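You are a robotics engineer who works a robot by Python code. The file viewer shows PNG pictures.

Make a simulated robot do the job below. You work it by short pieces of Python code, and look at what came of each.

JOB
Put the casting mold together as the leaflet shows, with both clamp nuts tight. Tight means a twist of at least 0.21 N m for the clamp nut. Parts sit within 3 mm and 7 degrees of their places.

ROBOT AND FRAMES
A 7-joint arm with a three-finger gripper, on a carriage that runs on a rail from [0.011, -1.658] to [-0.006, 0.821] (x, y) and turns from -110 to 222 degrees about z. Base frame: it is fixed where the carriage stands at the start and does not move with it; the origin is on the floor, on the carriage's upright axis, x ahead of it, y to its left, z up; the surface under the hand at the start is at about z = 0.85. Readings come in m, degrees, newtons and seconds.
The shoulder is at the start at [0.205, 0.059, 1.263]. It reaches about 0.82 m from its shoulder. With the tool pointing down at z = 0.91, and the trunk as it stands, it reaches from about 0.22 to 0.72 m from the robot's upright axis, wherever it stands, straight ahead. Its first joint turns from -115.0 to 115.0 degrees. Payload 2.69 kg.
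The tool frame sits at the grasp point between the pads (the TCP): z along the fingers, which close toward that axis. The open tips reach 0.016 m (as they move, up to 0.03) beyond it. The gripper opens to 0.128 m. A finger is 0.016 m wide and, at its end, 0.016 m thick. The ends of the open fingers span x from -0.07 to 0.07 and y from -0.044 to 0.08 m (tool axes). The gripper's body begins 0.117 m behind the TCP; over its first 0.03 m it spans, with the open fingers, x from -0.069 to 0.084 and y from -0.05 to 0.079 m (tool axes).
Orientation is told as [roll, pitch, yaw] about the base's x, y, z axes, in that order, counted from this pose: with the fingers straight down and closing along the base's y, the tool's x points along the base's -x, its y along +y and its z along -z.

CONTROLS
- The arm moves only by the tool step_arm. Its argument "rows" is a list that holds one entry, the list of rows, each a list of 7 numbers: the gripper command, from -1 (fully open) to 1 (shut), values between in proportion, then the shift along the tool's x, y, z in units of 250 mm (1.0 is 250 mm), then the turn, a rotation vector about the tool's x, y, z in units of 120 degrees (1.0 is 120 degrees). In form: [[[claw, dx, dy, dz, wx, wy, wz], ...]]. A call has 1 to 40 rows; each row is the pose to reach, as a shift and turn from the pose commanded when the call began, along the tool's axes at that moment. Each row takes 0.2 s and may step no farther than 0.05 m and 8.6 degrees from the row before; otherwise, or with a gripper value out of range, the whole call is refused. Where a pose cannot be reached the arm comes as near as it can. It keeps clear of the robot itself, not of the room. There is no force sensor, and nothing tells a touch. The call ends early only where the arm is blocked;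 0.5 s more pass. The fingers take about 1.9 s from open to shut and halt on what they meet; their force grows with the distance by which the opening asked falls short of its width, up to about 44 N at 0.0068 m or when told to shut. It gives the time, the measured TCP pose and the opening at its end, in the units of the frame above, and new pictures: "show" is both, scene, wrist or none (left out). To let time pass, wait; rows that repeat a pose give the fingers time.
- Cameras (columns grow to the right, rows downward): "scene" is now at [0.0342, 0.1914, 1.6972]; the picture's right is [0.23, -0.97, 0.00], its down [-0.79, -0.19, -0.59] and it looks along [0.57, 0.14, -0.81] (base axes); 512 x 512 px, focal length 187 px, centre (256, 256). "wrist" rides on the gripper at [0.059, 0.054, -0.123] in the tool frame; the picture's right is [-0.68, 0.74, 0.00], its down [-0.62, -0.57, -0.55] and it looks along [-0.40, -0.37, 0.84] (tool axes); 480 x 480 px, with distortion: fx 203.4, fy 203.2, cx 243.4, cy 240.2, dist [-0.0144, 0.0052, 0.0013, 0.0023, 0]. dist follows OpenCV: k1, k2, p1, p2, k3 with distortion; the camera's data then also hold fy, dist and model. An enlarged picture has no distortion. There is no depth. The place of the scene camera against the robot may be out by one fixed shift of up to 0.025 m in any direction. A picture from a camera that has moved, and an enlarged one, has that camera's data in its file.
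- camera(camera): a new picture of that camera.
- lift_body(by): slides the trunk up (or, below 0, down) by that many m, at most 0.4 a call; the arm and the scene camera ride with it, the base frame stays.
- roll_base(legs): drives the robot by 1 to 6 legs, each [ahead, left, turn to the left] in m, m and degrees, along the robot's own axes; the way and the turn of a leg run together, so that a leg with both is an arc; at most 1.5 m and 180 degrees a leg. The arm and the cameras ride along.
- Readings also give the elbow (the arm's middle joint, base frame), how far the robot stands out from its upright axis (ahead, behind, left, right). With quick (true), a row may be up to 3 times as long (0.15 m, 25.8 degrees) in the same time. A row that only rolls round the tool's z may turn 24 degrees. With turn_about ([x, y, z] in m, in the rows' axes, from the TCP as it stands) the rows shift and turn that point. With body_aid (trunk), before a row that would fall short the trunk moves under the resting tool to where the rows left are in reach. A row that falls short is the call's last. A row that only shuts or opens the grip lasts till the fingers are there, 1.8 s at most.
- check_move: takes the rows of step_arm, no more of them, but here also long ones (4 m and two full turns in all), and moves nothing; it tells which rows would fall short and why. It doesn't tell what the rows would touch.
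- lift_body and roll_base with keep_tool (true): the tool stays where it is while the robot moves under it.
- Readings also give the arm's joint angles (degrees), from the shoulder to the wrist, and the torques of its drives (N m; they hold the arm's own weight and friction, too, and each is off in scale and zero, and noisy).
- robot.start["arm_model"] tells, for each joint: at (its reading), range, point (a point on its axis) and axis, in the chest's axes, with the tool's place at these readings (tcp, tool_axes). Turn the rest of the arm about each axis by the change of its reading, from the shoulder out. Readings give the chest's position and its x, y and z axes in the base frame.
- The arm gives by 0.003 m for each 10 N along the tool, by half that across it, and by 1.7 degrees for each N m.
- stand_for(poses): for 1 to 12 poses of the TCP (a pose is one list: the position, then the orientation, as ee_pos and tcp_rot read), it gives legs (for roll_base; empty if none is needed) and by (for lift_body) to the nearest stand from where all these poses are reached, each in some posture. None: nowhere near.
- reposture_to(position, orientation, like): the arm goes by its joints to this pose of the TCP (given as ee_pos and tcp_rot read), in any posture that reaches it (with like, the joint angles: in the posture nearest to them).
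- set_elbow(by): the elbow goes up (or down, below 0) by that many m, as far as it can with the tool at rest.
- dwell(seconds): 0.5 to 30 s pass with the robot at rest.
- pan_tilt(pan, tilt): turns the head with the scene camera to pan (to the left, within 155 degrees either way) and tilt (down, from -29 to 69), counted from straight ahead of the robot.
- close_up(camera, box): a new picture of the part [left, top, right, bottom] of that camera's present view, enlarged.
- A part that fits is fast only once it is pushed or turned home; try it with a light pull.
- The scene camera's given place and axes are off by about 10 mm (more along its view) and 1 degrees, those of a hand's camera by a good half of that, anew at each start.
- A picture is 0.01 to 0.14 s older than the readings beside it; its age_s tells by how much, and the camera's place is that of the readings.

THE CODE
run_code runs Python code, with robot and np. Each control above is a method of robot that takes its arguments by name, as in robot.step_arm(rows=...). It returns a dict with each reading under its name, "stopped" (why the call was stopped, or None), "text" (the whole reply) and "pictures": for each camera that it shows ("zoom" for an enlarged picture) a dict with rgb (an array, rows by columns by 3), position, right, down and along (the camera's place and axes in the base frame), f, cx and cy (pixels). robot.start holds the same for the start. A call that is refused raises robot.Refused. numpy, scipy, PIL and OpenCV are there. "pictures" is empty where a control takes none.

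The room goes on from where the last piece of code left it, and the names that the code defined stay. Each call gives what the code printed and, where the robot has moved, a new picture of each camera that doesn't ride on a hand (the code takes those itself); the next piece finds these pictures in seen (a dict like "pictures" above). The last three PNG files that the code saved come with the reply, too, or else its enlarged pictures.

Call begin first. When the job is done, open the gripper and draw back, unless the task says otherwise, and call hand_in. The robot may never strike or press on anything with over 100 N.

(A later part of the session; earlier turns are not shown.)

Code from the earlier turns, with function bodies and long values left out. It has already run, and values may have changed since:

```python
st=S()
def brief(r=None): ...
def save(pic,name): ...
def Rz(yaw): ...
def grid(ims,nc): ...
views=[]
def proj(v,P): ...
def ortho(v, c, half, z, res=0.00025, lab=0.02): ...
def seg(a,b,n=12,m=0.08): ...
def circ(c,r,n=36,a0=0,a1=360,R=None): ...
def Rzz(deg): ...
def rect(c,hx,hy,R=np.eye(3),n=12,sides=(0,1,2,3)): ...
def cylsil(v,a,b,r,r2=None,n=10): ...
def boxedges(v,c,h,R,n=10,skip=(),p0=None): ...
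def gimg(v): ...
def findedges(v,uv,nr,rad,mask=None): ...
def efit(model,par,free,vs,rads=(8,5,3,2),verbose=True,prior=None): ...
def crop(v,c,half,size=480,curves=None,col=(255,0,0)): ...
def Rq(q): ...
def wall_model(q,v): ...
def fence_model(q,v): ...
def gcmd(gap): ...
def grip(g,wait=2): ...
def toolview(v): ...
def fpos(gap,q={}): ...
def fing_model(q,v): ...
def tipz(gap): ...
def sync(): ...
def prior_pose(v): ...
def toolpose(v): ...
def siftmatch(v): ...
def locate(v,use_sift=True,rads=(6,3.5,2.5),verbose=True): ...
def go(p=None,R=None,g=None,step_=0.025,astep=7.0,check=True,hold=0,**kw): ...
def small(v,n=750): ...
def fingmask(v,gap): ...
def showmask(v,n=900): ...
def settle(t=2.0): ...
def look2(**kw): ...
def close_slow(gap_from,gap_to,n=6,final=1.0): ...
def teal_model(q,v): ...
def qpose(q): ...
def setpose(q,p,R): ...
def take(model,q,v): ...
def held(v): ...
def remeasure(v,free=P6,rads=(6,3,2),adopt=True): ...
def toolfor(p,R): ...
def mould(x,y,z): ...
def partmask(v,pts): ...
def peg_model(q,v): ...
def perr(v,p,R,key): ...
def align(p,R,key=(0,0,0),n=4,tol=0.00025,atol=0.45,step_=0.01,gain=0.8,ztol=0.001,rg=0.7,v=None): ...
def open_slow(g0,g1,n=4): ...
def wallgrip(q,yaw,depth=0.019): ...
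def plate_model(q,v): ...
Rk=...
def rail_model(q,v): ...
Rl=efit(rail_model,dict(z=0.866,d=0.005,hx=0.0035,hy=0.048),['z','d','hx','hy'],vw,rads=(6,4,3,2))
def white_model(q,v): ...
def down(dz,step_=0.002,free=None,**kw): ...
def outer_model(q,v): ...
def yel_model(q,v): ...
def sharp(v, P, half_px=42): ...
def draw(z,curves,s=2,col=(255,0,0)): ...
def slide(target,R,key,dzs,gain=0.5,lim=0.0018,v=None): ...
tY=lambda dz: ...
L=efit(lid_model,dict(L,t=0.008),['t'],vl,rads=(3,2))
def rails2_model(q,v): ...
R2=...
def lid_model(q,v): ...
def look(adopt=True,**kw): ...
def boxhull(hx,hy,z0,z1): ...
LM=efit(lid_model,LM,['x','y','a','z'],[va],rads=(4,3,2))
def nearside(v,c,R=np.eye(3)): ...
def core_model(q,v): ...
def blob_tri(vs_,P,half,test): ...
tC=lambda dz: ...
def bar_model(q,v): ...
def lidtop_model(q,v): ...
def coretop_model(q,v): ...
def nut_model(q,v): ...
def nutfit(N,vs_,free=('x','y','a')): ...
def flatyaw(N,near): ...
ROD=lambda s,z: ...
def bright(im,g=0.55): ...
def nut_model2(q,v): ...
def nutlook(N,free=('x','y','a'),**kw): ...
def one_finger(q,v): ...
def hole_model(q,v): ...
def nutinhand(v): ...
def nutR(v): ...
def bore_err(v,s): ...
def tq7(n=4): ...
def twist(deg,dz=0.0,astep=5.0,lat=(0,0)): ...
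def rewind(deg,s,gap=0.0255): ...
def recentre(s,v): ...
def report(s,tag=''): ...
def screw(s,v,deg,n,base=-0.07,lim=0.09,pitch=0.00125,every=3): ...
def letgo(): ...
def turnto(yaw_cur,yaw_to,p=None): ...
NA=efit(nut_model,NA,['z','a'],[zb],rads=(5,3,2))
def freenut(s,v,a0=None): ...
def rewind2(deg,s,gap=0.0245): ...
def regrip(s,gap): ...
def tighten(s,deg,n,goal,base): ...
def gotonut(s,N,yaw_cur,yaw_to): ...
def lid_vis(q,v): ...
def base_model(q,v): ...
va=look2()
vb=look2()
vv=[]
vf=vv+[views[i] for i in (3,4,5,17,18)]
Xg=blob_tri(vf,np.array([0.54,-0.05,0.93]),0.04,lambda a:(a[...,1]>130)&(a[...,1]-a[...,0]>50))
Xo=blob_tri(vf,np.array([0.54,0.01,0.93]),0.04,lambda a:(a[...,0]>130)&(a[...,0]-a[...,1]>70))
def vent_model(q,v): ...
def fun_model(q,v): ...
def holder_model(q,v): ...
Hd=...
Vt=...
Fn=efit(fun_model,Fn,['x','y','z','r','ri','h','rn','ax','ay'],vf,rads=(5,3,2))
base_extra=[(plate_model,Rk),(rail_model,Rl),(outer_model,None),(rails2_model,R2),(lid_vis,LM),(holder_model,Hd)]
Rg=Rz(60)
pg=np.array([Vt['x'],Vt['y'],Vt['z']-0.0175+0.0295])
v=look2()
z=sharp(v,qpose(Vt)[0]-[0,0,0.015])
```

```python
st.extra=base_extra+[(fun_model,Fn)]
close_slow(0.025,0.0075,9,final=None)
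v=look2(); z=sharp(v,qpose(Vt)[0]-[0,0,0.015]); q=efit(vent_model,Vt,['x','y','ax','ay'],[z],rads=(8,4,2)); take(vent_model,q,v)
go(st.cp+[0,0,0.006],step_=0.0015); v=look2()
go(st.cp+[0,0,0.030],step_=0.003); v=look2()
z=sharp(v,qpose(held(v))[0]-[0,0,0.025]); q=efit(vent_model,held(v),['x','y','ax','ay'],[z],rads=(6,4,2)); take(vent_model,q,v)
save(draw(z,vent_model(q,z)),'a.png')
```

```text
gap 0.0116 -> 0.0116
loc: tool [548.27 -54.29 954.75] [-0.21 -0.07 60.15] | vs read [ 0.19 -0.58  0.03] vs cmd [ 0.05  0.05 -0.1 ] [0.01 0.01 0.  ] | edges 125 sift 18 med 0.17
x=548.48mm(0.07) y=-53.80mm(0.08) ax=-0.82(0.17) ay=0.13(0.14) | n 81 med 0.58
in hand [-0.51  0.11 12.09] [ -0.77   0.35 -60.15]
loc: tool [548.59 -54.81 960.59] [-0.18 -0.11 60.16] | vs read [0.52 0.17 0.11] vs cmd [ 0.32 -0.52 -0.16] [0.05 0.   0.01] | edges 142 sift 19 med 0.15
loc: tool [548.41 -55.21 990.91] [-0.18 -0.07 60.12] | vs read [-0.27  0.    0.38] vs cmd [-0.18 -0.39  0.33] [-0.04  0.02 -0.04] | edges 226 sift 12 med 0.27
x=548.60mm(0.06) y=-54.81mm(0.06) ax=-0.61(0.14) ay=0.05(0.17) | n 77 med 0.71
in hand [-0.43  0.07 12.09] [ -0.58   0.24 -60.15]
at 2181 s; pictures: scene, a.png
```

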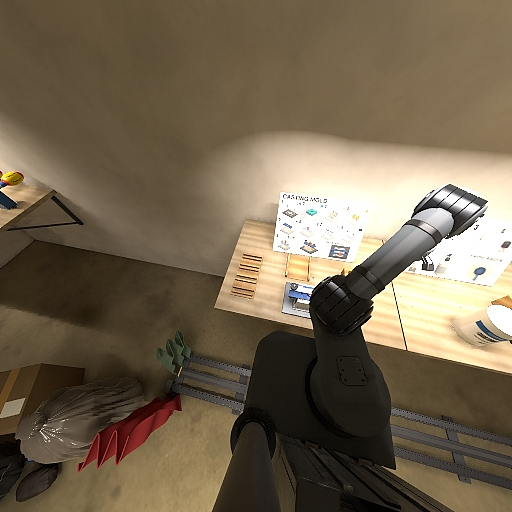

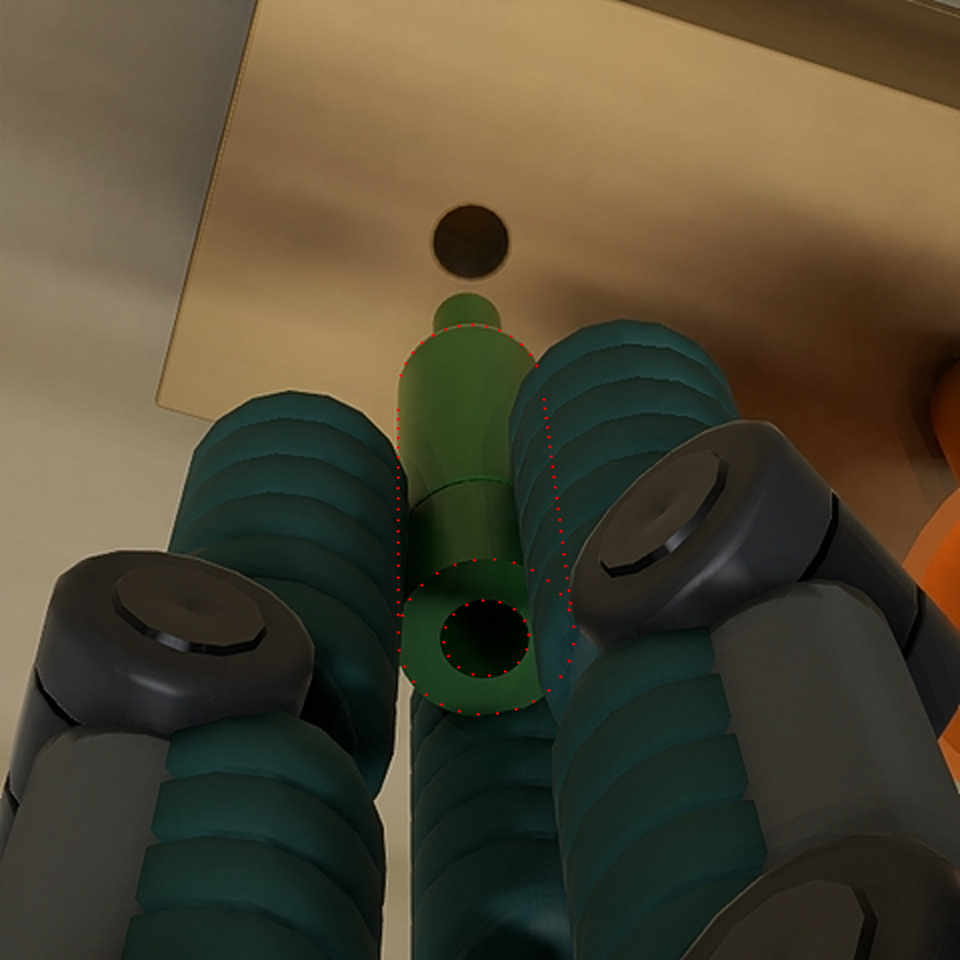

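```python
def vent_hand(q,v):
    R=Rq(q); c=np.array([q['x'],q['y'],q['z']]); P=lambda h:c-R@[0,0,h]; a=nearside(v,c,R)
    return [circ(c,q['ri'],24,R=R),circ(c,q['r'],12,a+120,a+200,R=R),circ(c,q['r'],10,a-35,a+25,R=R),circ(P(q['h']),q['r'],20,a-65,a+55,R=R),circ(P(q['h']+q['hs']),q['rs'],24,a-80,a+80,R=R)]
best=None
for hs in (0.012,0.014,0.016,0.018):
    uv=proj(z,vent_hand(dict(q,hs=hs,rs=0.003),z)[-1]); print(hs,uv[12]*2)
q1=efit(vent_hand,dict(q,hs=0.0145,rs=0.003),['x','y','ax','ay','hs','rs'],[z],rads=(5,3,2))
take(vent_hand,q1,v)
save(crop(z,qpose(q1)[0]-[0,0,0.028],0.02,900,vent_hand(q1,z)),'a.png')
```

```text
0.012 [462.471  305.8556]
0.014 [461.9404 297.4377]
0.016 [461.4185 289.1585]
0.018 [460.9052 281.0145]
x=548.68mm(0.06) y=-55.01mm(0.06) ax=-0.33(0.09) ay=0.16(0.13) hs=15.10mm(0.46) rs=2.95mm(0.10) | n 94 med 0.13
in hand [-0.3  -0.1  12.09] [ -0.29   0.35 -60.15]
at 2181 s; pictures: a.png
```

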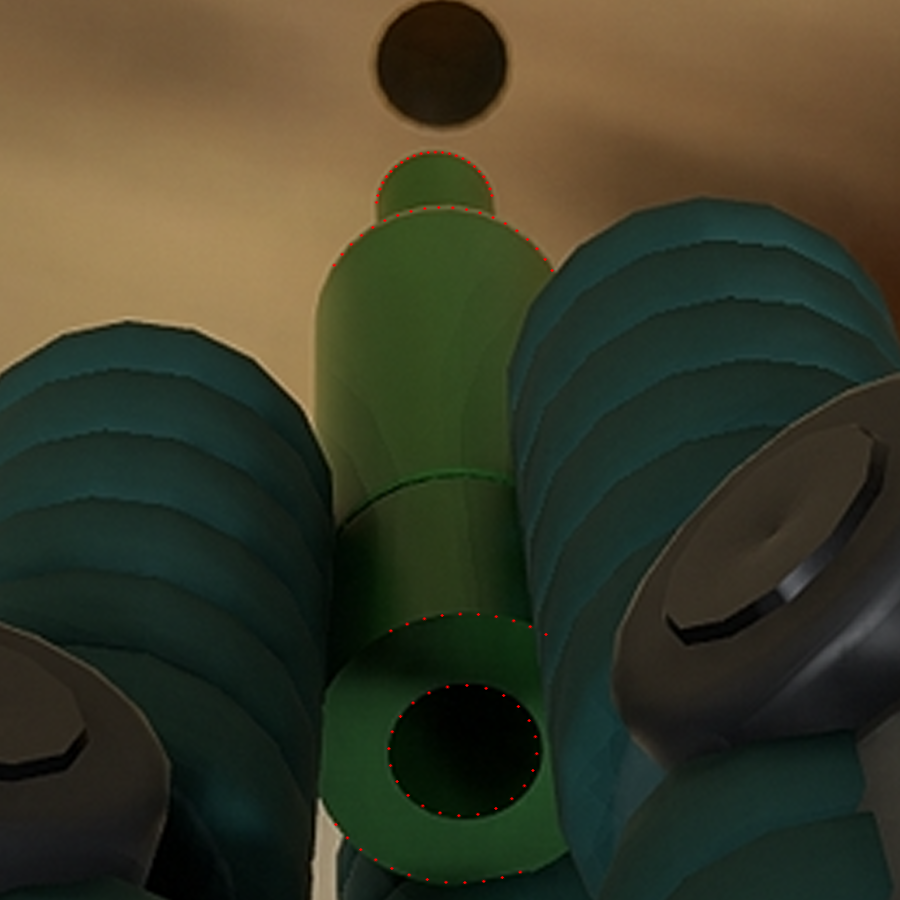

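```python
st.extra=base_extra
st.hull=np.vstack([circ([0,0,0.001],0.007,12),circ([0,0,-0.058],0.007,12)])
def lidpt(x,y,z): return np.array([LM['x'],LM['y'],0])+Rzz(LM['a'])@np.array([x,y,z])
HV=lidpt(L['vx'],L['vy'],0.9425)
go([st.cp[0],st.cp[1],1.085]); turnto(60,-60,[HV[0],HV[1],1.085]); v=look2()
def hole1(q,v): return [circ([q['x'],q['y'],q['z']],q['r'],32)]
def partR(v): return Rzz(held(v)['a'])
HVq=dict(x=HV[0],y=HV[1],z=0.9425,r=0.0033)
HL=st.hq['h']+st.hq['hs']; KEYV=(0,0,-HL)
go(*toolfor(HV+[0,0,HL+0.030],partR(v)),step_=0.008); v=look2()
z=sharp(v,HV+[0,0,0.02]); HVq=efit(hole1,HVq,['x','y','r'],[z],rads=(6,3,2)); print(HV)
q=efit(vent_hand,held(v),['x','y','ax','ay'],[z],rads=(4,2)); take(vent_hand,q,v); brief()
save(draw(z,vent_hand(q,z)+hole1(HVq,z)),'a.png')
```

```text
loc: tool [ 401.25  273.88 1084.49] [  0.13   0.14 -60.16] | vs read [ 0.25  0.04 -0.41] vs cmd [-0.37  0.3  -0.51] [ 0.19 -0.04 -0.16] | edges 343 sift 117 med 0.33
loc: tool [ 401.49  273.7  1040.98] [ -0.14  -0.79 -60.15] | vs read [ 0.35 -0.29 -0.4 ] vs cmd [-0.06 -0.29 -0.28] [-0.3  -0.19  0.01] | edges 333 sift 42 med 0.37
x=401.57mm(0.06) y=273.69mm(0.05) r=3.51mm(0.04) | n 35 med 0.08
[0.4016 0.2736 0.9425]
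x=401.61mm(0.06) y=273.23mm(0.06) ax=0.25(0.09) ay=-0.22(0.09) | n 88 med 0.32
in hand [-0.3  -0.1  12.09] [ -0.36   0.29 -60.14]
t 2191.8 pos [0.4024, 0.2742, 1.0408] rot [-0.3, -0.7, -60.2] gap 0.0116 stopped None
   q [-69.9, 86.8, 24.6, 124.7, -10.3, 35.1, 35.1] tq [-0.24, -0.54, -11.16, -3.96, 0.11, 0.14, -0.07] elbow [0.2555, 0.322, 1.4982]
at 2192 s; pictures: scene, a.png
```

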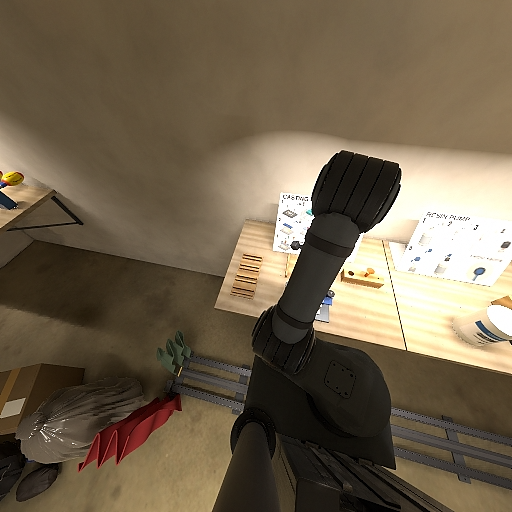

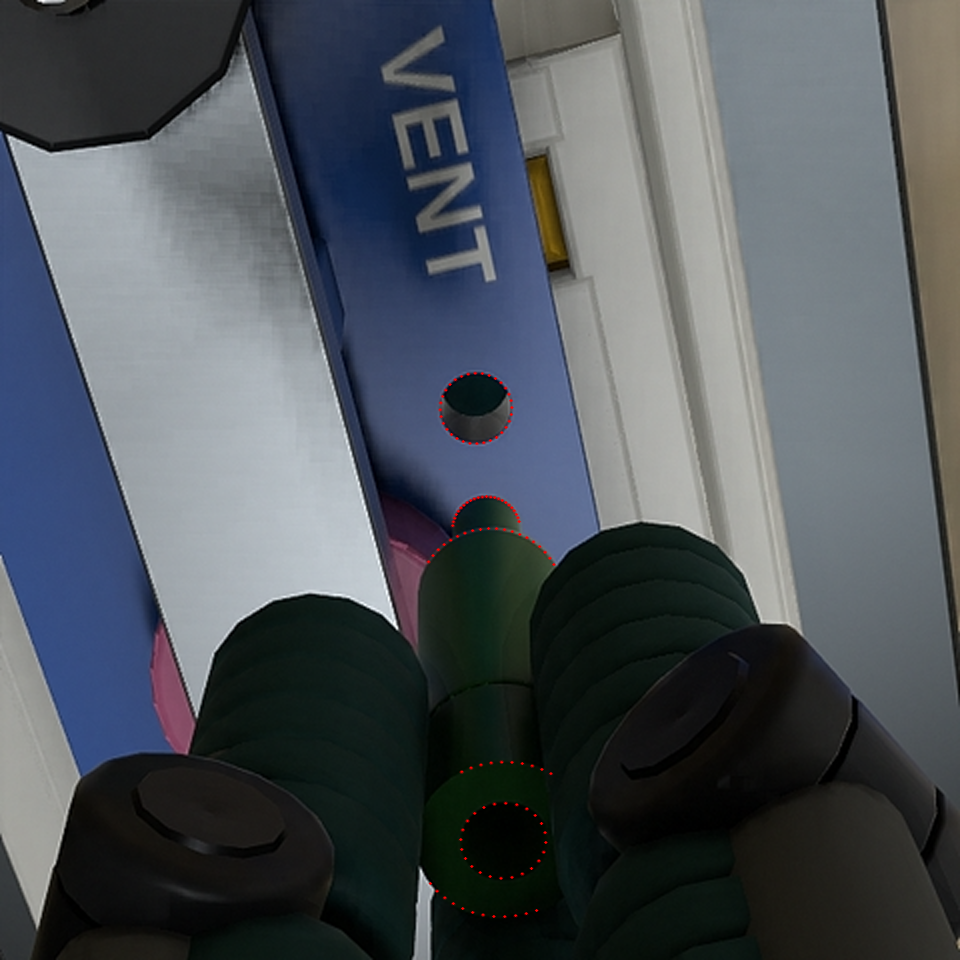

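```python
HV=np.array([HVq['x'],HVq['y'],0.9425]); RV=partR(v)
go(st.cp-[0,0,0.020],step_=0.004)
v=align(HV+[0,0,HL+0.003],RV,key=KEYV,n=5,tol=0.00028,gain=0.55,atol=np.array([0.6,0.6,5]))
z=sharp(v,HV+[0,0,0.02]); im=draw(z,vent_hand(held(v),z)+hole1(HVq,z))
def tiperr(v,H,key): return ((qpose(held(v))[0]+qpose(held(v))[1]@np.array(key)-H)*1e3).round(2)
for dz in (0.0015,0.0015,0.0015,0.0015):
    v=down(dz); print('    tip',tiperr(v,HV,KEYV))
    if (v['tp']-st.cp)[2]>0.0014: break
z=sharp(v,HV+[0,0,0.02]); save(np.hstack([im[200:760,200:760],draw(z,vent_hand(held(v),z)+hole1(HVq,z))[200:760,200:760]]),'a.png')
```

```text
part err mm [0.07 0.33 6.21] deg [-0.29 -0.06 -0.01] | vs read [ 0.5 -0.3  0.3]
  part err mm [ 0.08 -0.6  -0.16] deg [-0.26 -0.07 -0.02] | vs read [ 0.3  0.3 -0.5]
  part err mm [ 0.1  -0.57 -0.15] deg [-0.26 -0.07 -0.02] | vs read [ 0.3  0.4 -0.5]
  part err mm [-0.13  0.4   1.02] deg [-0.28 -0.02 -0.02] | vs read [-0.1  0.3 -0.4]
  part err mm [ 0.85  0.64 -0.28] deg [-0.26 -0.08 -0.01] | vs read [ 0.3 -0.7 -0.5]
  part err mm [ 0.09 -0.56 -0.22] deg [-0.26 -0.08 -0.02] | vs read [ 0.6  0.3 -0.3]
  down: tool vs cmd [0.07 0.03 0.61] part(mould frame) [  20.24   18.84 1001.07] tq [-0.35, -0.51, -11.58, -3.13, 0.12, 0.11, -0.1] gap 0.0116
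    tip [ 0.13 -0.54  1.9 ]
  down: tool vs cmd [0.04 0.02 0.29] part(mould frame) [ 20.21  18.82 999.25] tq [-0.11, -0.1, -11.48, -3.54, 0.06, 0.14, -0.06] gap 0.0116
    tip [ 0.1  -0.57  0.08]
  down: tool vs cmd [ 0.02 -0.02 -0.22] part(mould frame) [ 20.18  18.79 997.24] tq [-0.27, -0.12, -11.38, -3.41, 0.13, 0.14, -0.15] gap 0.0116
    tip [ 0.09 -0.56 -1.94]
  down: tool vs cmd [-0.08  0.03 -0.39] part(mould frame) [ 20.09  18.83 995.57] tq [-0.15, -0.39, -11.37, -3.21, 0.1, 0.2, -0.08] gap 0.0116
    tip [ 0.   -0.56 -3.6 ]
at 2218 s; pictures: scene, a.png
```

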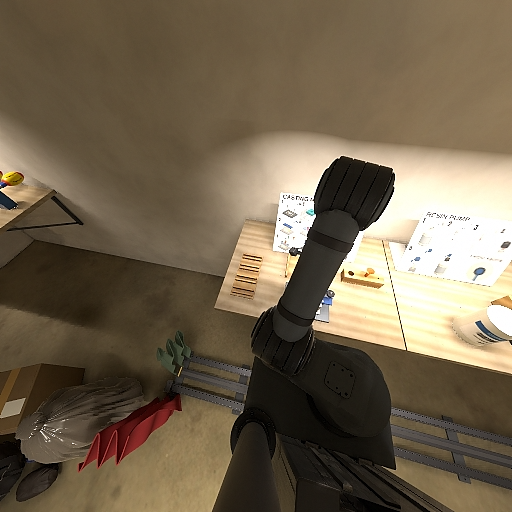

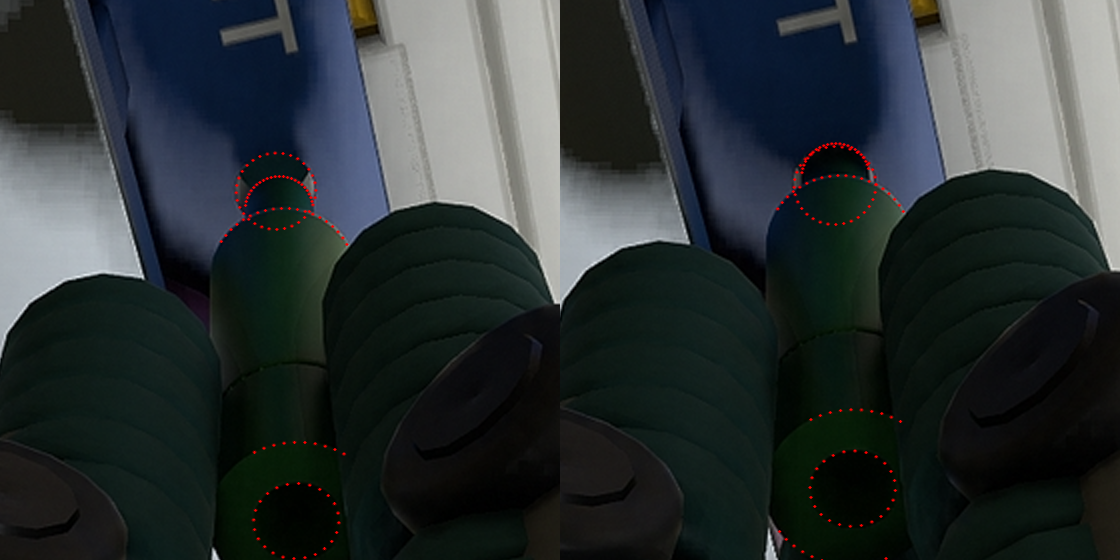

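```python
go(st.cp+[0,0.0004,-0.001])
for dz in (0.003,0.003,0.002,0.001,0.001,0.001,0.001,0.001,0.001):
    v=down(dz); print('    tip',tiperr(v,HV,KEYV))
    if (v['tp']-st.cp)[2]>0.0028: break
z=sharp(v,HV+[0,0,0.02]); q=efit(vent_model,dict(held(v),hs=0),['x','y','z'],[z],rads=(4,2))
save(draw(z,vent_model(dict(held(v),hs=0),z)+hole1(HVq,z)),'a.png')
```

```text
down: tool vs cmd [-0.24  0.48  0.62] part(mould frame) [ 19.93  19.68 992.58] tq [-0.32, -0.29, -11.39, -3.26, 0.13, 0.13, -0.07] gap 0.0116
    tip [-0.16  0.26 -6.6 ]
  down: tool vs cmd [-0.19  0.47  0.34] part(mould frame) [ 19.97  19.67 989.3 ] tq [-0.37, -0.36, -11.93, -2.97, 0.08, 0.14, -0.11] gap 0.0116
    tip [-0.17  0.27 -9.88]
  down: tool vs cmd [-0.22  0.45  0.35] part(mould frame) [ 19.94  19.65 987.31] tq [0.03, -0.07, -11.96, -3.22, 0.11, 0.14, -0.12] gap 0.0116
    tip [ -0.21   0.25 -11.87]
  down: tool vs cmd [-0.24  0.43  0.31] part(mould frame) [ 19.92  19.63 986.27] tq [-0.23, -0.1, -11.71, -3.41, 0.15, 0.16, -0.07] gap 0.0116
    tip [ -0.22   0.24 -12.91]
  down: tool vs cmd [-0.22  0.42  0.35] part(mould frame) [ 19.94  19.62 985.31] tq [-0.23, -0.36, -12.28, -3.41, 0.16, 0.08, -0.08] gap 0.0116
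    tip [ -0.22   0.24 -13.86]
  down: tool vs cmd [-0.21  0.44 -0.14] part(mould frame) [ 19.95  19.64 983.82] tq [-0.38, -0.26, -11.67, -2.95, 0.1, 0.12, -0.14] gap 0.0116
    tip [ -0.2    0.23 -15.35]
  down: tool vs cmd [-0.26  0.44  0.84] part(mould frame) [ 19.91  19.64 983.8 ] tq [0.02, -0.38, -10.61, -2.42, 0.1, 0.21, -0.06] gap 0.0116
    tip [ -0.19   0.23 -15.37]
  down: tool vs cmd [-0.34  0.39  1.77] part(mould frame) [ 19.84  19.59 983.73] tq [-0.08, -0.37, -10.17, -2.45, 0.11, 0.13, -0.02] gap 0.0116
    tip [ -0.21   0.19 -15.44]
  down: tool vs cmd [-0.38  0.36  2.77] part(mould frame) [ 19.81  19.56 983.73] tq [-0.51, -0.1, -9.27, -1.94, 0.08, 0.13, -0.1] gap 0.0116
    tip [ -0.22   0.17 -15.44]
x=401.34mm(0.08) y=274.43mm(0.29) z=984.52mm(0.61) | n 64 med 0.57
at 2240 s; pictures: scene, a.png
```

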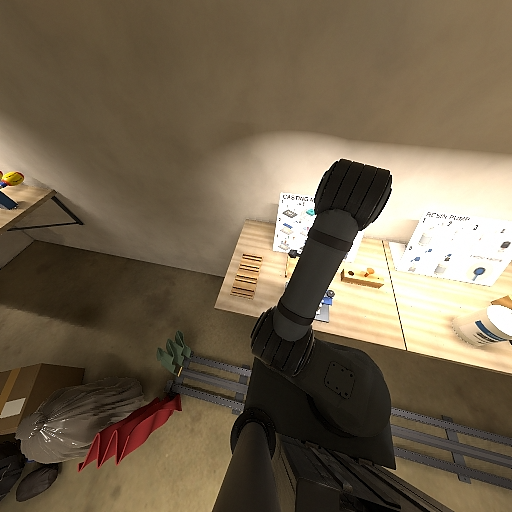

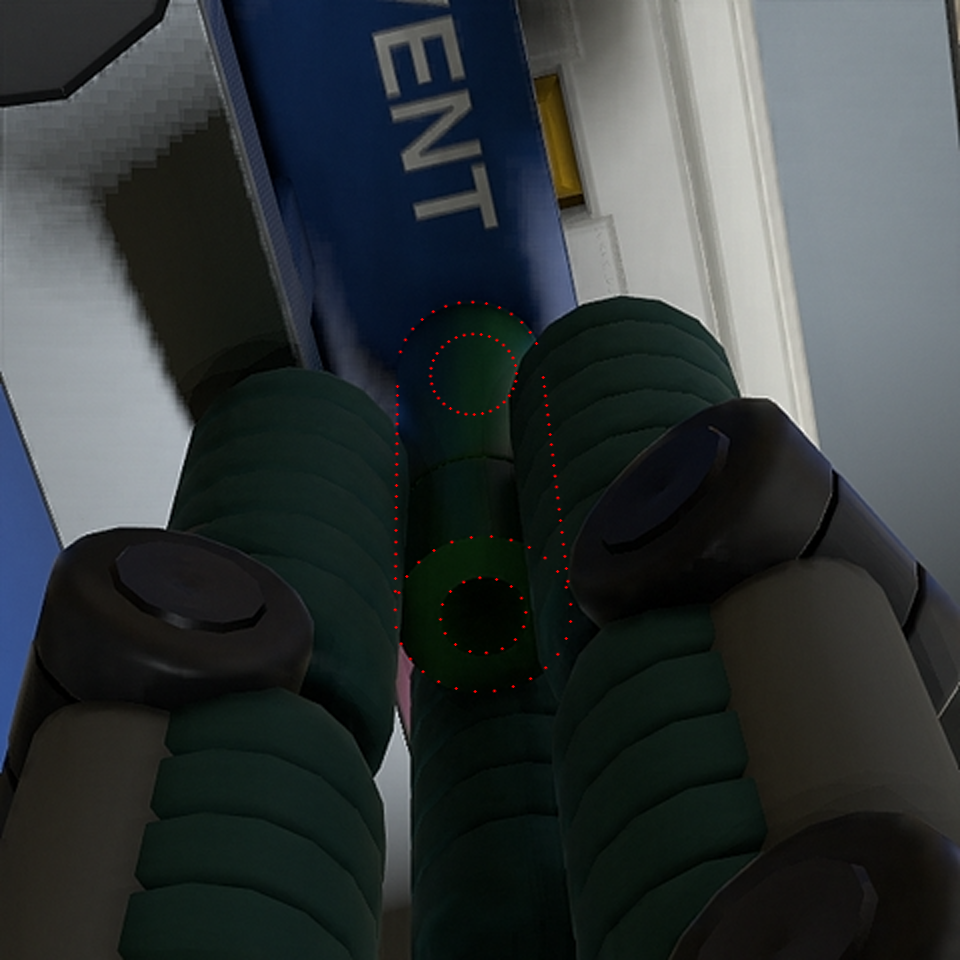

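```python
VM=dict(held(v),hs=0)
go(st.cp+[0,0,0.0028]); settle(1); open_slow(0.0075,0.024,6); st.hull=None
go(st.cp+[0,0,0.025],step_=0.004); go([st.cp[0],st.cp[1],1.06],step_=0.015)
st.extra=base_extra+[(fun_model,Fn)]
Rg=Rz(20); pg=np.array([Fn['x'],Fn['y'],Fn['z']-0.011+0.030])
grip(gcmd(0.052)); go([pg[0],pg[1],1.05],Rg); go(pg+[0,0,0.03],Rg,step_=0.01); v=look2()
go(pg+[0,0,0.016],Rg,step_=0.006); v=look2()
go(pg+[0,0,0.004],st.cR,step_=0.004); v=look2()
go(pg,st.cR,step_=0.003); v=look2()
z=sharp(v,qpose(Fn)[0]-[0,0,0.015],50); save(draw(z,fun_model(Fn,z)),'a.png')
```

```text
gap 0.0238
loc: tool [547.45   1.16 995.3 ] [ 0.14  0.41 20.12] | vs read [-0.35  0.82  0.16] vs cmd [-0.55  0.59 -0.34] [-0.01  0.44  0.12] | edges 208 sift 12 med 0.1
loc: tool [547.48   0.4  982.05] [ 0.09 -0.1  20.12] | vs read [ 0.4   0.55 -0.15] vs cmd [-0.52 -0.18  0.41] [ 0.12 -0.07  0.12] | edges 206 sift 10 med 0.11
loc: tool [549.09   0.8  969.6 ] [ 0.13 -0.11 20.1 ] | vs read [-0.87 -0.08  0.37] vs cmd [ 1.08  0.23 -0.04] [ 0.04  0.01 -0.02] | edges 199 sift 9 med 0.11
loc: tool [548.09   0.6  966.31] [ 0.12 -0.1  20.11] | vs read [-0.9  -0.34  0.49] vs cmd [0.08 0.02 0.67] [-0.01  0.01  0.01] | edges 197 sift 12 med 0.11
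at 2264 s; pictures: scene, a.png
```

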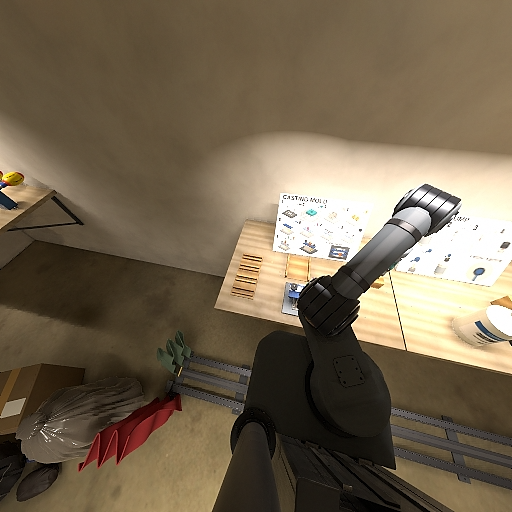

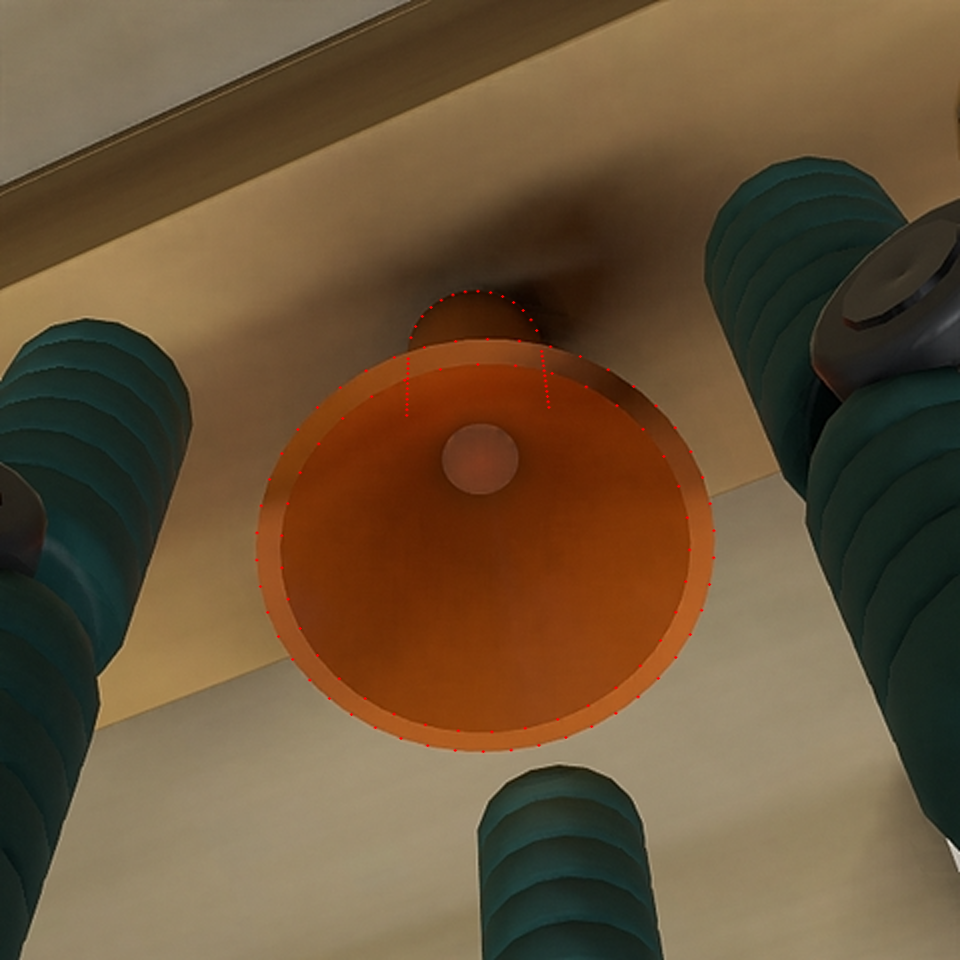

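```python
def fun_hand(q,v):
    R=Rq(q); c=np.array([q['x'],q['y'],q['z']]); P=lambda h:c-R@[0,0,h]; a=nearside(v,c,R)
    cs=[circ(c,q['r'],60,R=R),circ(c,q['ri'],48,R=R),circ(P(q['ht']),q['rt'],24,R=R),circ(P(q['h']),q['rn'],24,a-65,a+65,R=R)]
    if q.get('hs'): cs+=[circ(P(q['h']+q['hs']),q['rs'],20,a-60,a+60,R=R)]
    return cs
Fh=efit(fun_hand,dict(Fn,ht=0.0195,rt=0.0035,ax=0,ay=0),['x','y','ht','rt','h','r','ri','rn'],[z],rads=(8,4,2))
st.extra=base_extra
close_slow(0.052,0.0335,10,final=None)
v=look2(); z=sharp(v,qpose(Fn)[0]-[0,0,0.015],50); q=efit(fun_hand,Fh,['x','y','ax','ay'],[z],rads=(8,4,2)); take(fun_hand,q,v)
go(st.cp+[0,0,0.006],step_=0.0015); v=look2()
go(st.cp+[0,0,0.030],step_=0.003); v=look2()
z=sharp(v,qpose(held(v))[0]-[0,0,0.02],50); q=efit(fun_hand,held(v),['x','y','ax','ay'],[z],rads=(8,4,2)); take(fun_hand,q,v)
save(draw(z,fun_hand(dict(q,hs=0.015,rs=0.0044),z)),'a.png')
```

```text
x=548.01mm(0.03) y=0.57mm(0.02) ht=20.02mm(0.14) rt=3.48mm(0.04) h=45.55mm(0.76) r=18.95mm(0.02) ri=16.96mm(0.03) rn=6.97mm(0.22) | n 162 med 0.07
gap 0.0361 -> 0.0361
loc: tool [548.13   0.56 966.36] [ 0.13 -0.08 20.12] | vs read [-0.91 -0.37  0.54] vs cmd [ 0.04 -0.03  0.05] [0.   0.02 0.01] | edges 101 sift 14 med 0.13
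x=548.39mm(0.03) y=1.06mm(0.03) ax=-0.37(0.12) ay=0.22(0.08) | n 143 med 0.08
in hand [-0.39  0.33 19.72] [ -0.52   0.25 -20.12]
loc: tool [548.12   0.66 971.43] [ 0.08 -0.11 20.12] | vs read [0.19 0.28 0.22] vs cmd [-0.01  0.1  -0.93] [-0.03 -0.04 -0.01] | edges 104 sift 21 med 0.13
loc: tool [ 548.57    0.2  1001.89] [ 0.08 -0.11 20.13] | vs read [0.2  0.22 0.06] vs cmd [ 0.46 -0.46  0.46] [ 0.   -0.    0.01] | edges 126 sift 26 med 0.18
x=548.86mm(0.03) y=0.65mm(0.03) ax=-0.36(0.11) ay=0.12(0.10) | n 147 med 0.08
in hand [-0.39  0.3  19.72] [ -0.48   0.19 -20.12]
at 2276 s; pictures: scene, a.png
```

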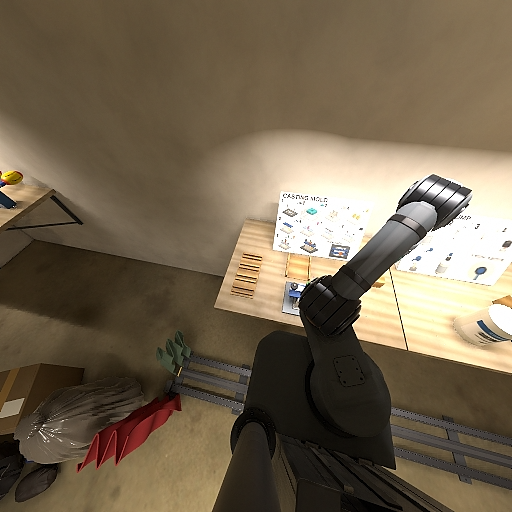

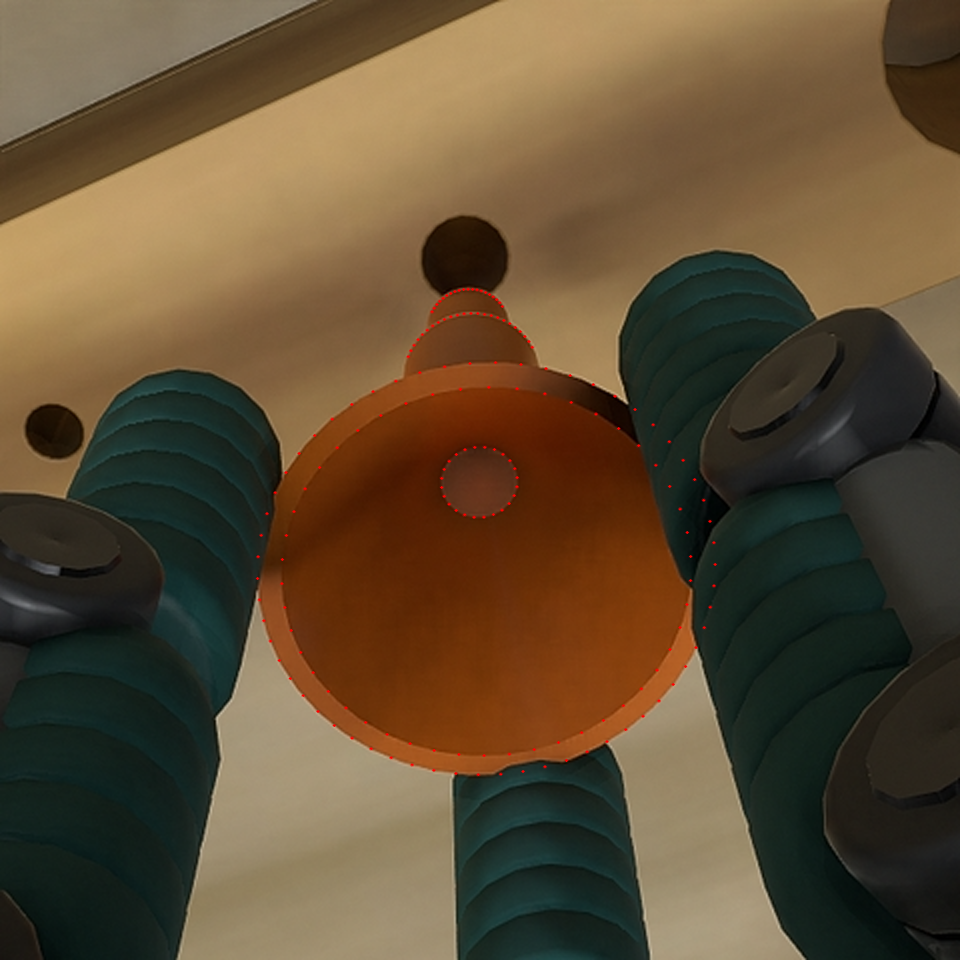

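```python
q=efit(fun_hand,dict(held(v),hs=0.015,rs=0.0044),['x','y','ax','ay','hs'],[z],rads=(3,2)); take(fun_hand,q,v)
st.hull=np.vstack([circ([0,0,0.001],0.020,12),circ([0,0,-0.062],0.008,12)])
HPo=lidpt(L['px'],L['py'],0.9425); HL=st.hq['h']+st.hq['hs']; KEYF=(0,0,-HL)
go([st.cp[0],st.cp[1],1.095]); go([HPo[0],HPo[1],1.095]); v=look2()
go(*toolfor(HPo+[0,0,HL+0.032],partR(v)),step_=0.008); v=look2()
z=sharp(v,HPo+[0,0,0.035],50); HPq=efit(hole1,dict(x=HPo[0],y=HPo[1],z=0.9425,r=0.0049),['x','y','r'],[z],rads=(6,3,2)); print(HPo)
q=efit(fun_hand,held(v),['x','y','ax','ay'],[z],rads=(4,2)); take(fun_hand,q,v); brief()
save(draw(z,fun_hand(q,z)+hole1(HPq,z)),'a.png')
```

```text
x=548.86mm(0.03) y=0.65mm(0.03) ax=-0.37(0.09) ay=0.10(0.10) hs=15.69mm(0.37) | n 167 med 0.09
in hand [-0.39  0.3  19.72] [ -0.49   0.18 -20.12]
loc: tool [ 359.92  234.86 1094.67] [ 0.05 -0.11 20.1 ] | vs read [0.05 0.26 0.41] vs cmd [-0.81  1.34 -0.33] [-0.03 -0.01 -0.03] | edges 622 sift 112 med 0.2
loc: tool [ 361.06  232.61 1054.33] [ 0.03 -0.53 20.06] | vs read [0.08 0.05 0.39] vs cmd [ 0.65 -0.34 -1.14] [-0.28 -0.31 -0.04] | edges 541 sift 103 med 0.25
x=360.62mm(0.06) y=233.54mm(0.07) r=4.97mm(0.05) | n 35 med 0.02
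[0.3607 0.2335 0.9425]
x=361.46mm(0.03) y=233.04mm(0.04) ax=-0.23(0.12) ay=-0.45(0.08) | n 164 med 0.21
in hand [-0.35  0.26 19.72] [ -0.44   0.04 -20.12]
t 2285.4 pos [0.3611, 0.2326, 1.0542] rot [0.0, -0.5, 20.0] gap 0.0361 stopped None
   q [-53.6, 82.2, 11.5, 139.6, -7.5, 33.1, -58.3] tq [-0.08, -0.36, -8.25, -3.8, 0.13, 0.17, -0.05] elbow [0.2343, 0.2998, 1.5208]
at 2285 s; pictures: scene, a.png
```

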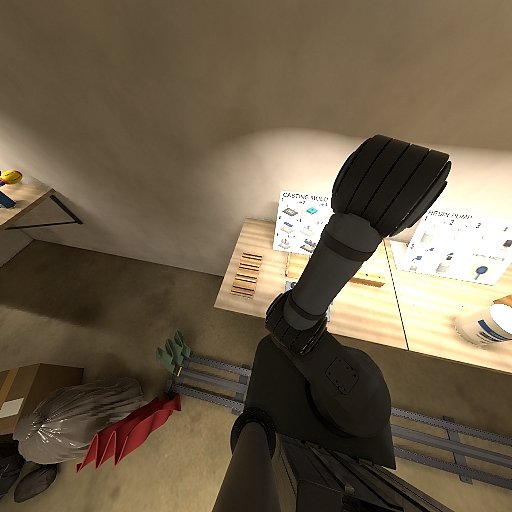

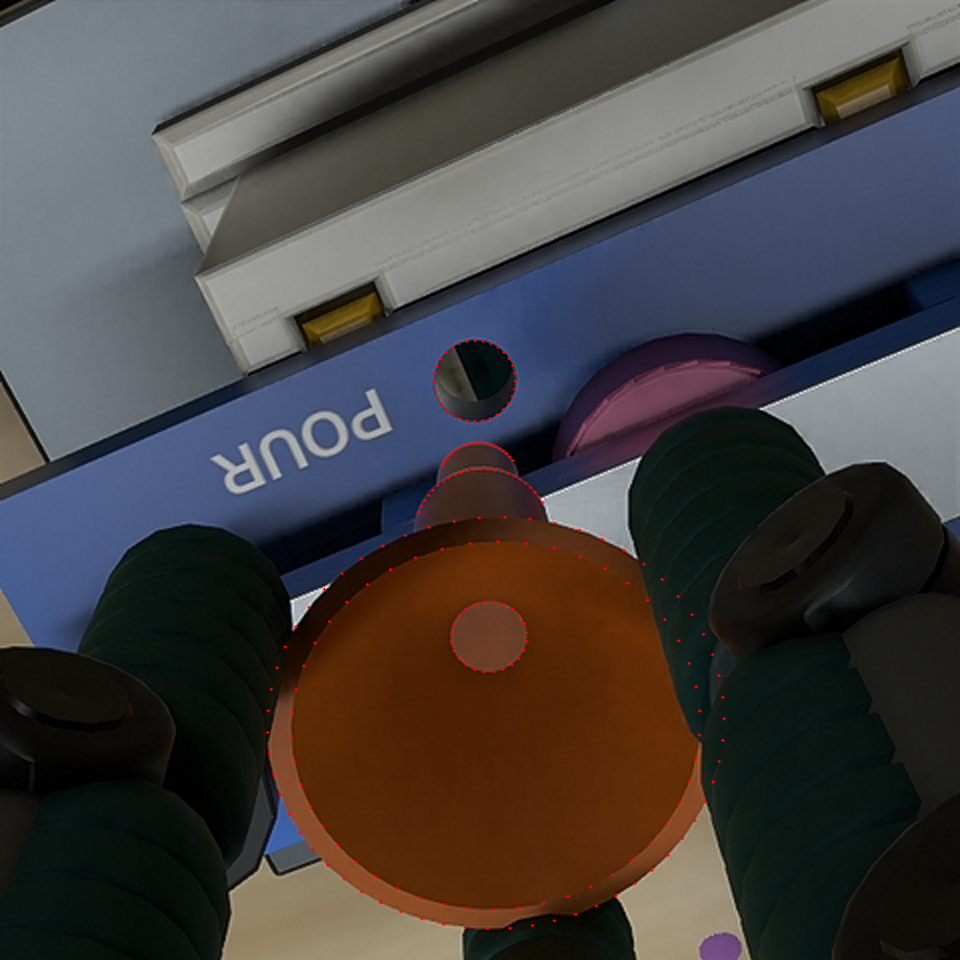

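```python
HPo=np.array([HPq['x'],HPq['y'],0.9425]); RF=partR(v); AT=np.array([0.6,0.6,5])
v=align(HPo+[0,0,HL+0.018],RF,key=KEYF,n=2,tol=0.0005,gain=0.7,atol=AT,v=v,step_=0.004)
v=align(HPo+[0,0,HL+0.003],RF,key=KEYF,n=5,tol=0.00035,gain=0.55,atol=AT,v=v,step_=0.003)
z=sharp(v,HPo+[0,0,0.02]); im=draw(z,fun_hand(held(v),z)+hole1(HPq,z))
for dz in (0.0015,0.0015,0.0015,0.0015):
    v=down(dz); print('    tip',tiperr(v,HPo,KEYF))
    if (v['tp']-st.cp)[2]>0.0014: break
z=sharp(v,HPo+[0,0,0.02]); q=efit(fun_hand,dict(held(v),hs=0),['x','y','ax','ay'],[z],rads=(4,2))
save(np.hstack([im[200:760,200:760],draw(z,fun_hand(held(v),z)+hole1(HPq,z))[200:760,200:760]]),'a.png')
```

```text
part err mm [ 1.32 -0.74 12.86] deg [-0.23 -0.45 -0.  ] | vs read [0.1 0.1 0.4]
  part err mm [ 0.45 -0.43  0.53] deg [-0.22 -0.45  0.01] | vs read [0.3 0.4 0.2]
  part err mm [ 0.45 -0.43 15.53] deg [-0.22 -0.45  0.01] | vs read [0.3 0.4 0.2]
  part err mm [ 0.6  -0.53 -0.26] deg [-0.22 -0.46  0.01] | vs read [0.3 0.4 0.4]
  part err mm [ 0.6  -0.53 -0.27] deg [-0.21 -0.46  0.01] | vs read [0.3 0.4 0.4]
  part err mm [ 0.35  0.46 -0.25] deg [-0.21 -0.45  0.01] | vs read [-0.1  0.3  0. ]
  part err mm [-0.62  0.28  0.76] deg [-0.22 -0.45  0.01] | vs read [ 0.5 -0.3  0.3]
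  part err mm [-0.64  0.29 -0.19] deg [-0.22 -0.43  0.  ] | vs read [ 0.2 -0.1 -0.6]
  down: tool vs cmd [0.78 0.14 0.11] part(mould frame) [ -21.33  -20.12 1005.17] tq [-0.28, -0.24, -8.97, -3.17, 0.1, 0.19, -0.04] gap 0.0361
    tip [0.18 0.45 1.42]
  down: tool vs cmd [0.87 0.15 0.18] part(mould frame) [ -21.25  -20.12 1003.74] tq [-0.32, -0.14, -9.1, -2.8, 0.11, 0.21, -0.05] gap 0.0361
    tip [ 0.24  0.44 -0.01]
  down: tool vs cmd [0.9  0.09 0.05] part(mould frame) [ -21.22  -20.18 1002.11] tq [-0.41, -0.28, -8.53, -3.16, 0.14, 0.17, -0.09] gap 0.0361
    tip [ 0.28  0.38 -1.64]
  down: tool vs cmd [ 0.88  0.05 -0.06] part(mould frame) [ -21.24  -20.21 1000.5 ] tq [-0.39, -0.02, -8.87, -2.53, 0.1, 0.18, -0.1] gap 0.0361
    tip [ 0.28  0.35 -3.24]
x=360.42mm(0.02) y=234.09mm(0.03) ax=-0.23(0.13) ay=-0.18(0.11) | n 144 med 0.13
at 2312 s; pictures: scene, a.png
```

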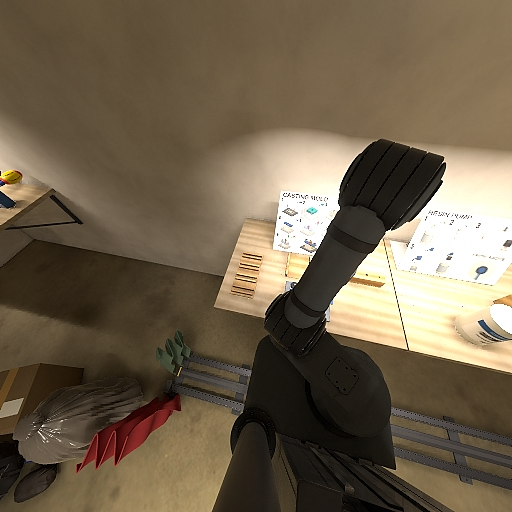

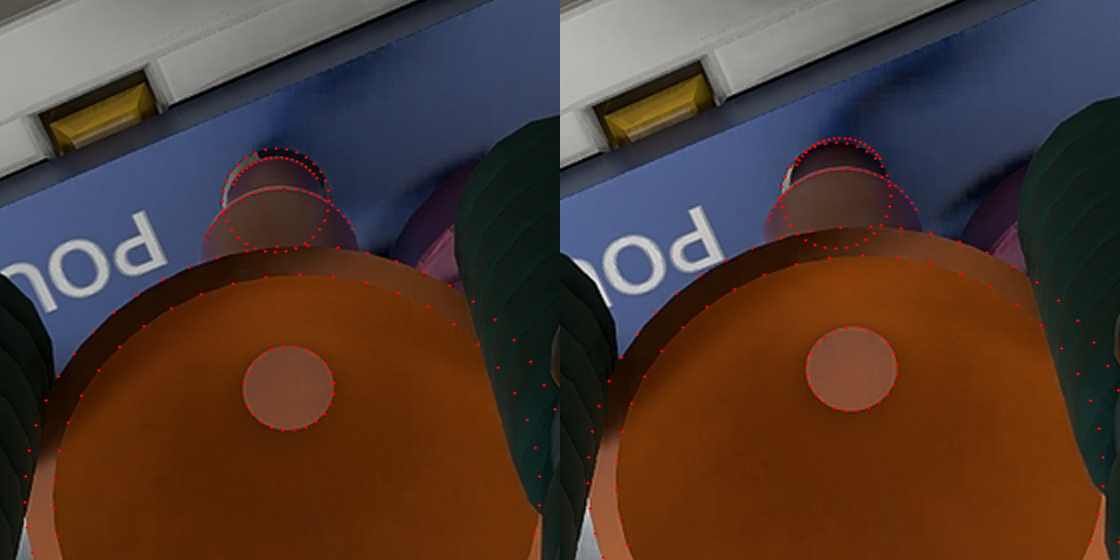

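```python
go(st.cp+[-0.0002,-0.0002,-0.001])
for dz in (0.003,0.003,0.002,0.001,0.001,0.001,0.001,0.001,0.001,0.001):
    v=down(dz); print('    tip',tiperr(v,HPo,KEYF))
    if (v['tp']-st.cp)[2]>0.0022: break
z=sharp(v,HPo+[0,0,0.035],50); q=efit(fun_hand,dict(held(v),hs=0),['x','y','z','ax','ay'],[z],rads=(6,4,2))
save(draw(z,fun_hand(q,z)),'a.png')
```

```text
down: tool vs cmd [ 1.1  -0.14  0.48] part(mould frame) [-21.32 -20.49 997.04] tq [-0.39, -0.03, -8.83, -1.99, 0.1, 0.49, -0.11] gap 0.0361
    tip [-0.13  0.42 -6.71]
  down: tool vs cmd [1.01 0.2  0.09] part(mould frame) [-21.38 -20.2  993.64] tq [-0.3, 0.0, -9.03, -2.83, 0.1, 0.17, -0.05] gap 0.0361
    tip [ -0.1    0.56 -10.1 ]
  down: tool vs cmd [ 1.    0.19 -0.  ] part(mould frame) [-21.39 -20.21 991.55] tq [-0.29, -0.34, -9.17, -2.46, 0.11, 0.22, -0.12] gap 0.0361
    tip [ -0.1    0.56 -12.19]
  down: tool vs cmd [ 0.64 -0.03 -0.05] part(mould frame) [-21.68 -20.44 990.51] tq [-0.27, -0.29, -8.66, -1.8, -0.01, 0.64, -0.13] gap 0.0361
    tip [ -0.18   0.31 -13.24]
  down: tool vs cmd [ 0.63 -0.82  0.02] part(mould frame) [-21.7  -21.19 989.58] tq [0.22, 0.24, -8.76, -2.03, -0.12, 0.46, -0.03] gap 0.0361
    tip [ -0.21  -0.34 -14.17]
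  down: tool vs cmd [ 0.86 -0.78 -0.11] part(mould frame) [-21.52 -21.18 988.45] tq [-0.02, -0.37, -9.39, -2.15, 0.07, 0.25, -0.1] gap 0.0361
    tip [ -0.2   -0.39 -15.3 ]
  down: tool vs cmd [ 0.86 -0.78  0.41] part(mould frame) [-21.51 -21.19 987.97] tq [-0.37, -0.44, -8.72, -2.19, 0.06, 0.32, -0.11] gap 0.0361
    tip [ -0.17  -0.43 -15.78]
  down: tool vs cmd [ 0.85 -0.76  1.41] part(mould frame) [-21.52 -21.16 987.96] tq [0.23, -0.08, -8.49, -1.95, 0.1, 0.24, -0.1] gap 0.0361
    tip [ -0.17  -0.41 -15.78]
  down: tool vs cmd [ 0.83 -0.79  2.39] part(mould frame) [-21.54 -21.2  987.94] tq [0.26, -0.02, -7.95, -2.19, 0.11, 0.25, -0.08] gap 0.0361
    tip [ -0.15  -0.45 -15.8 ]
x=360.10mm(0.08) y=233.08mm(0.05) z=988.05mm(0.17) ax=-0.09(0.11) ay=-0.17(0.09) | n 143 med 0.08
at 2335 s; pictures: scene, a.png
```

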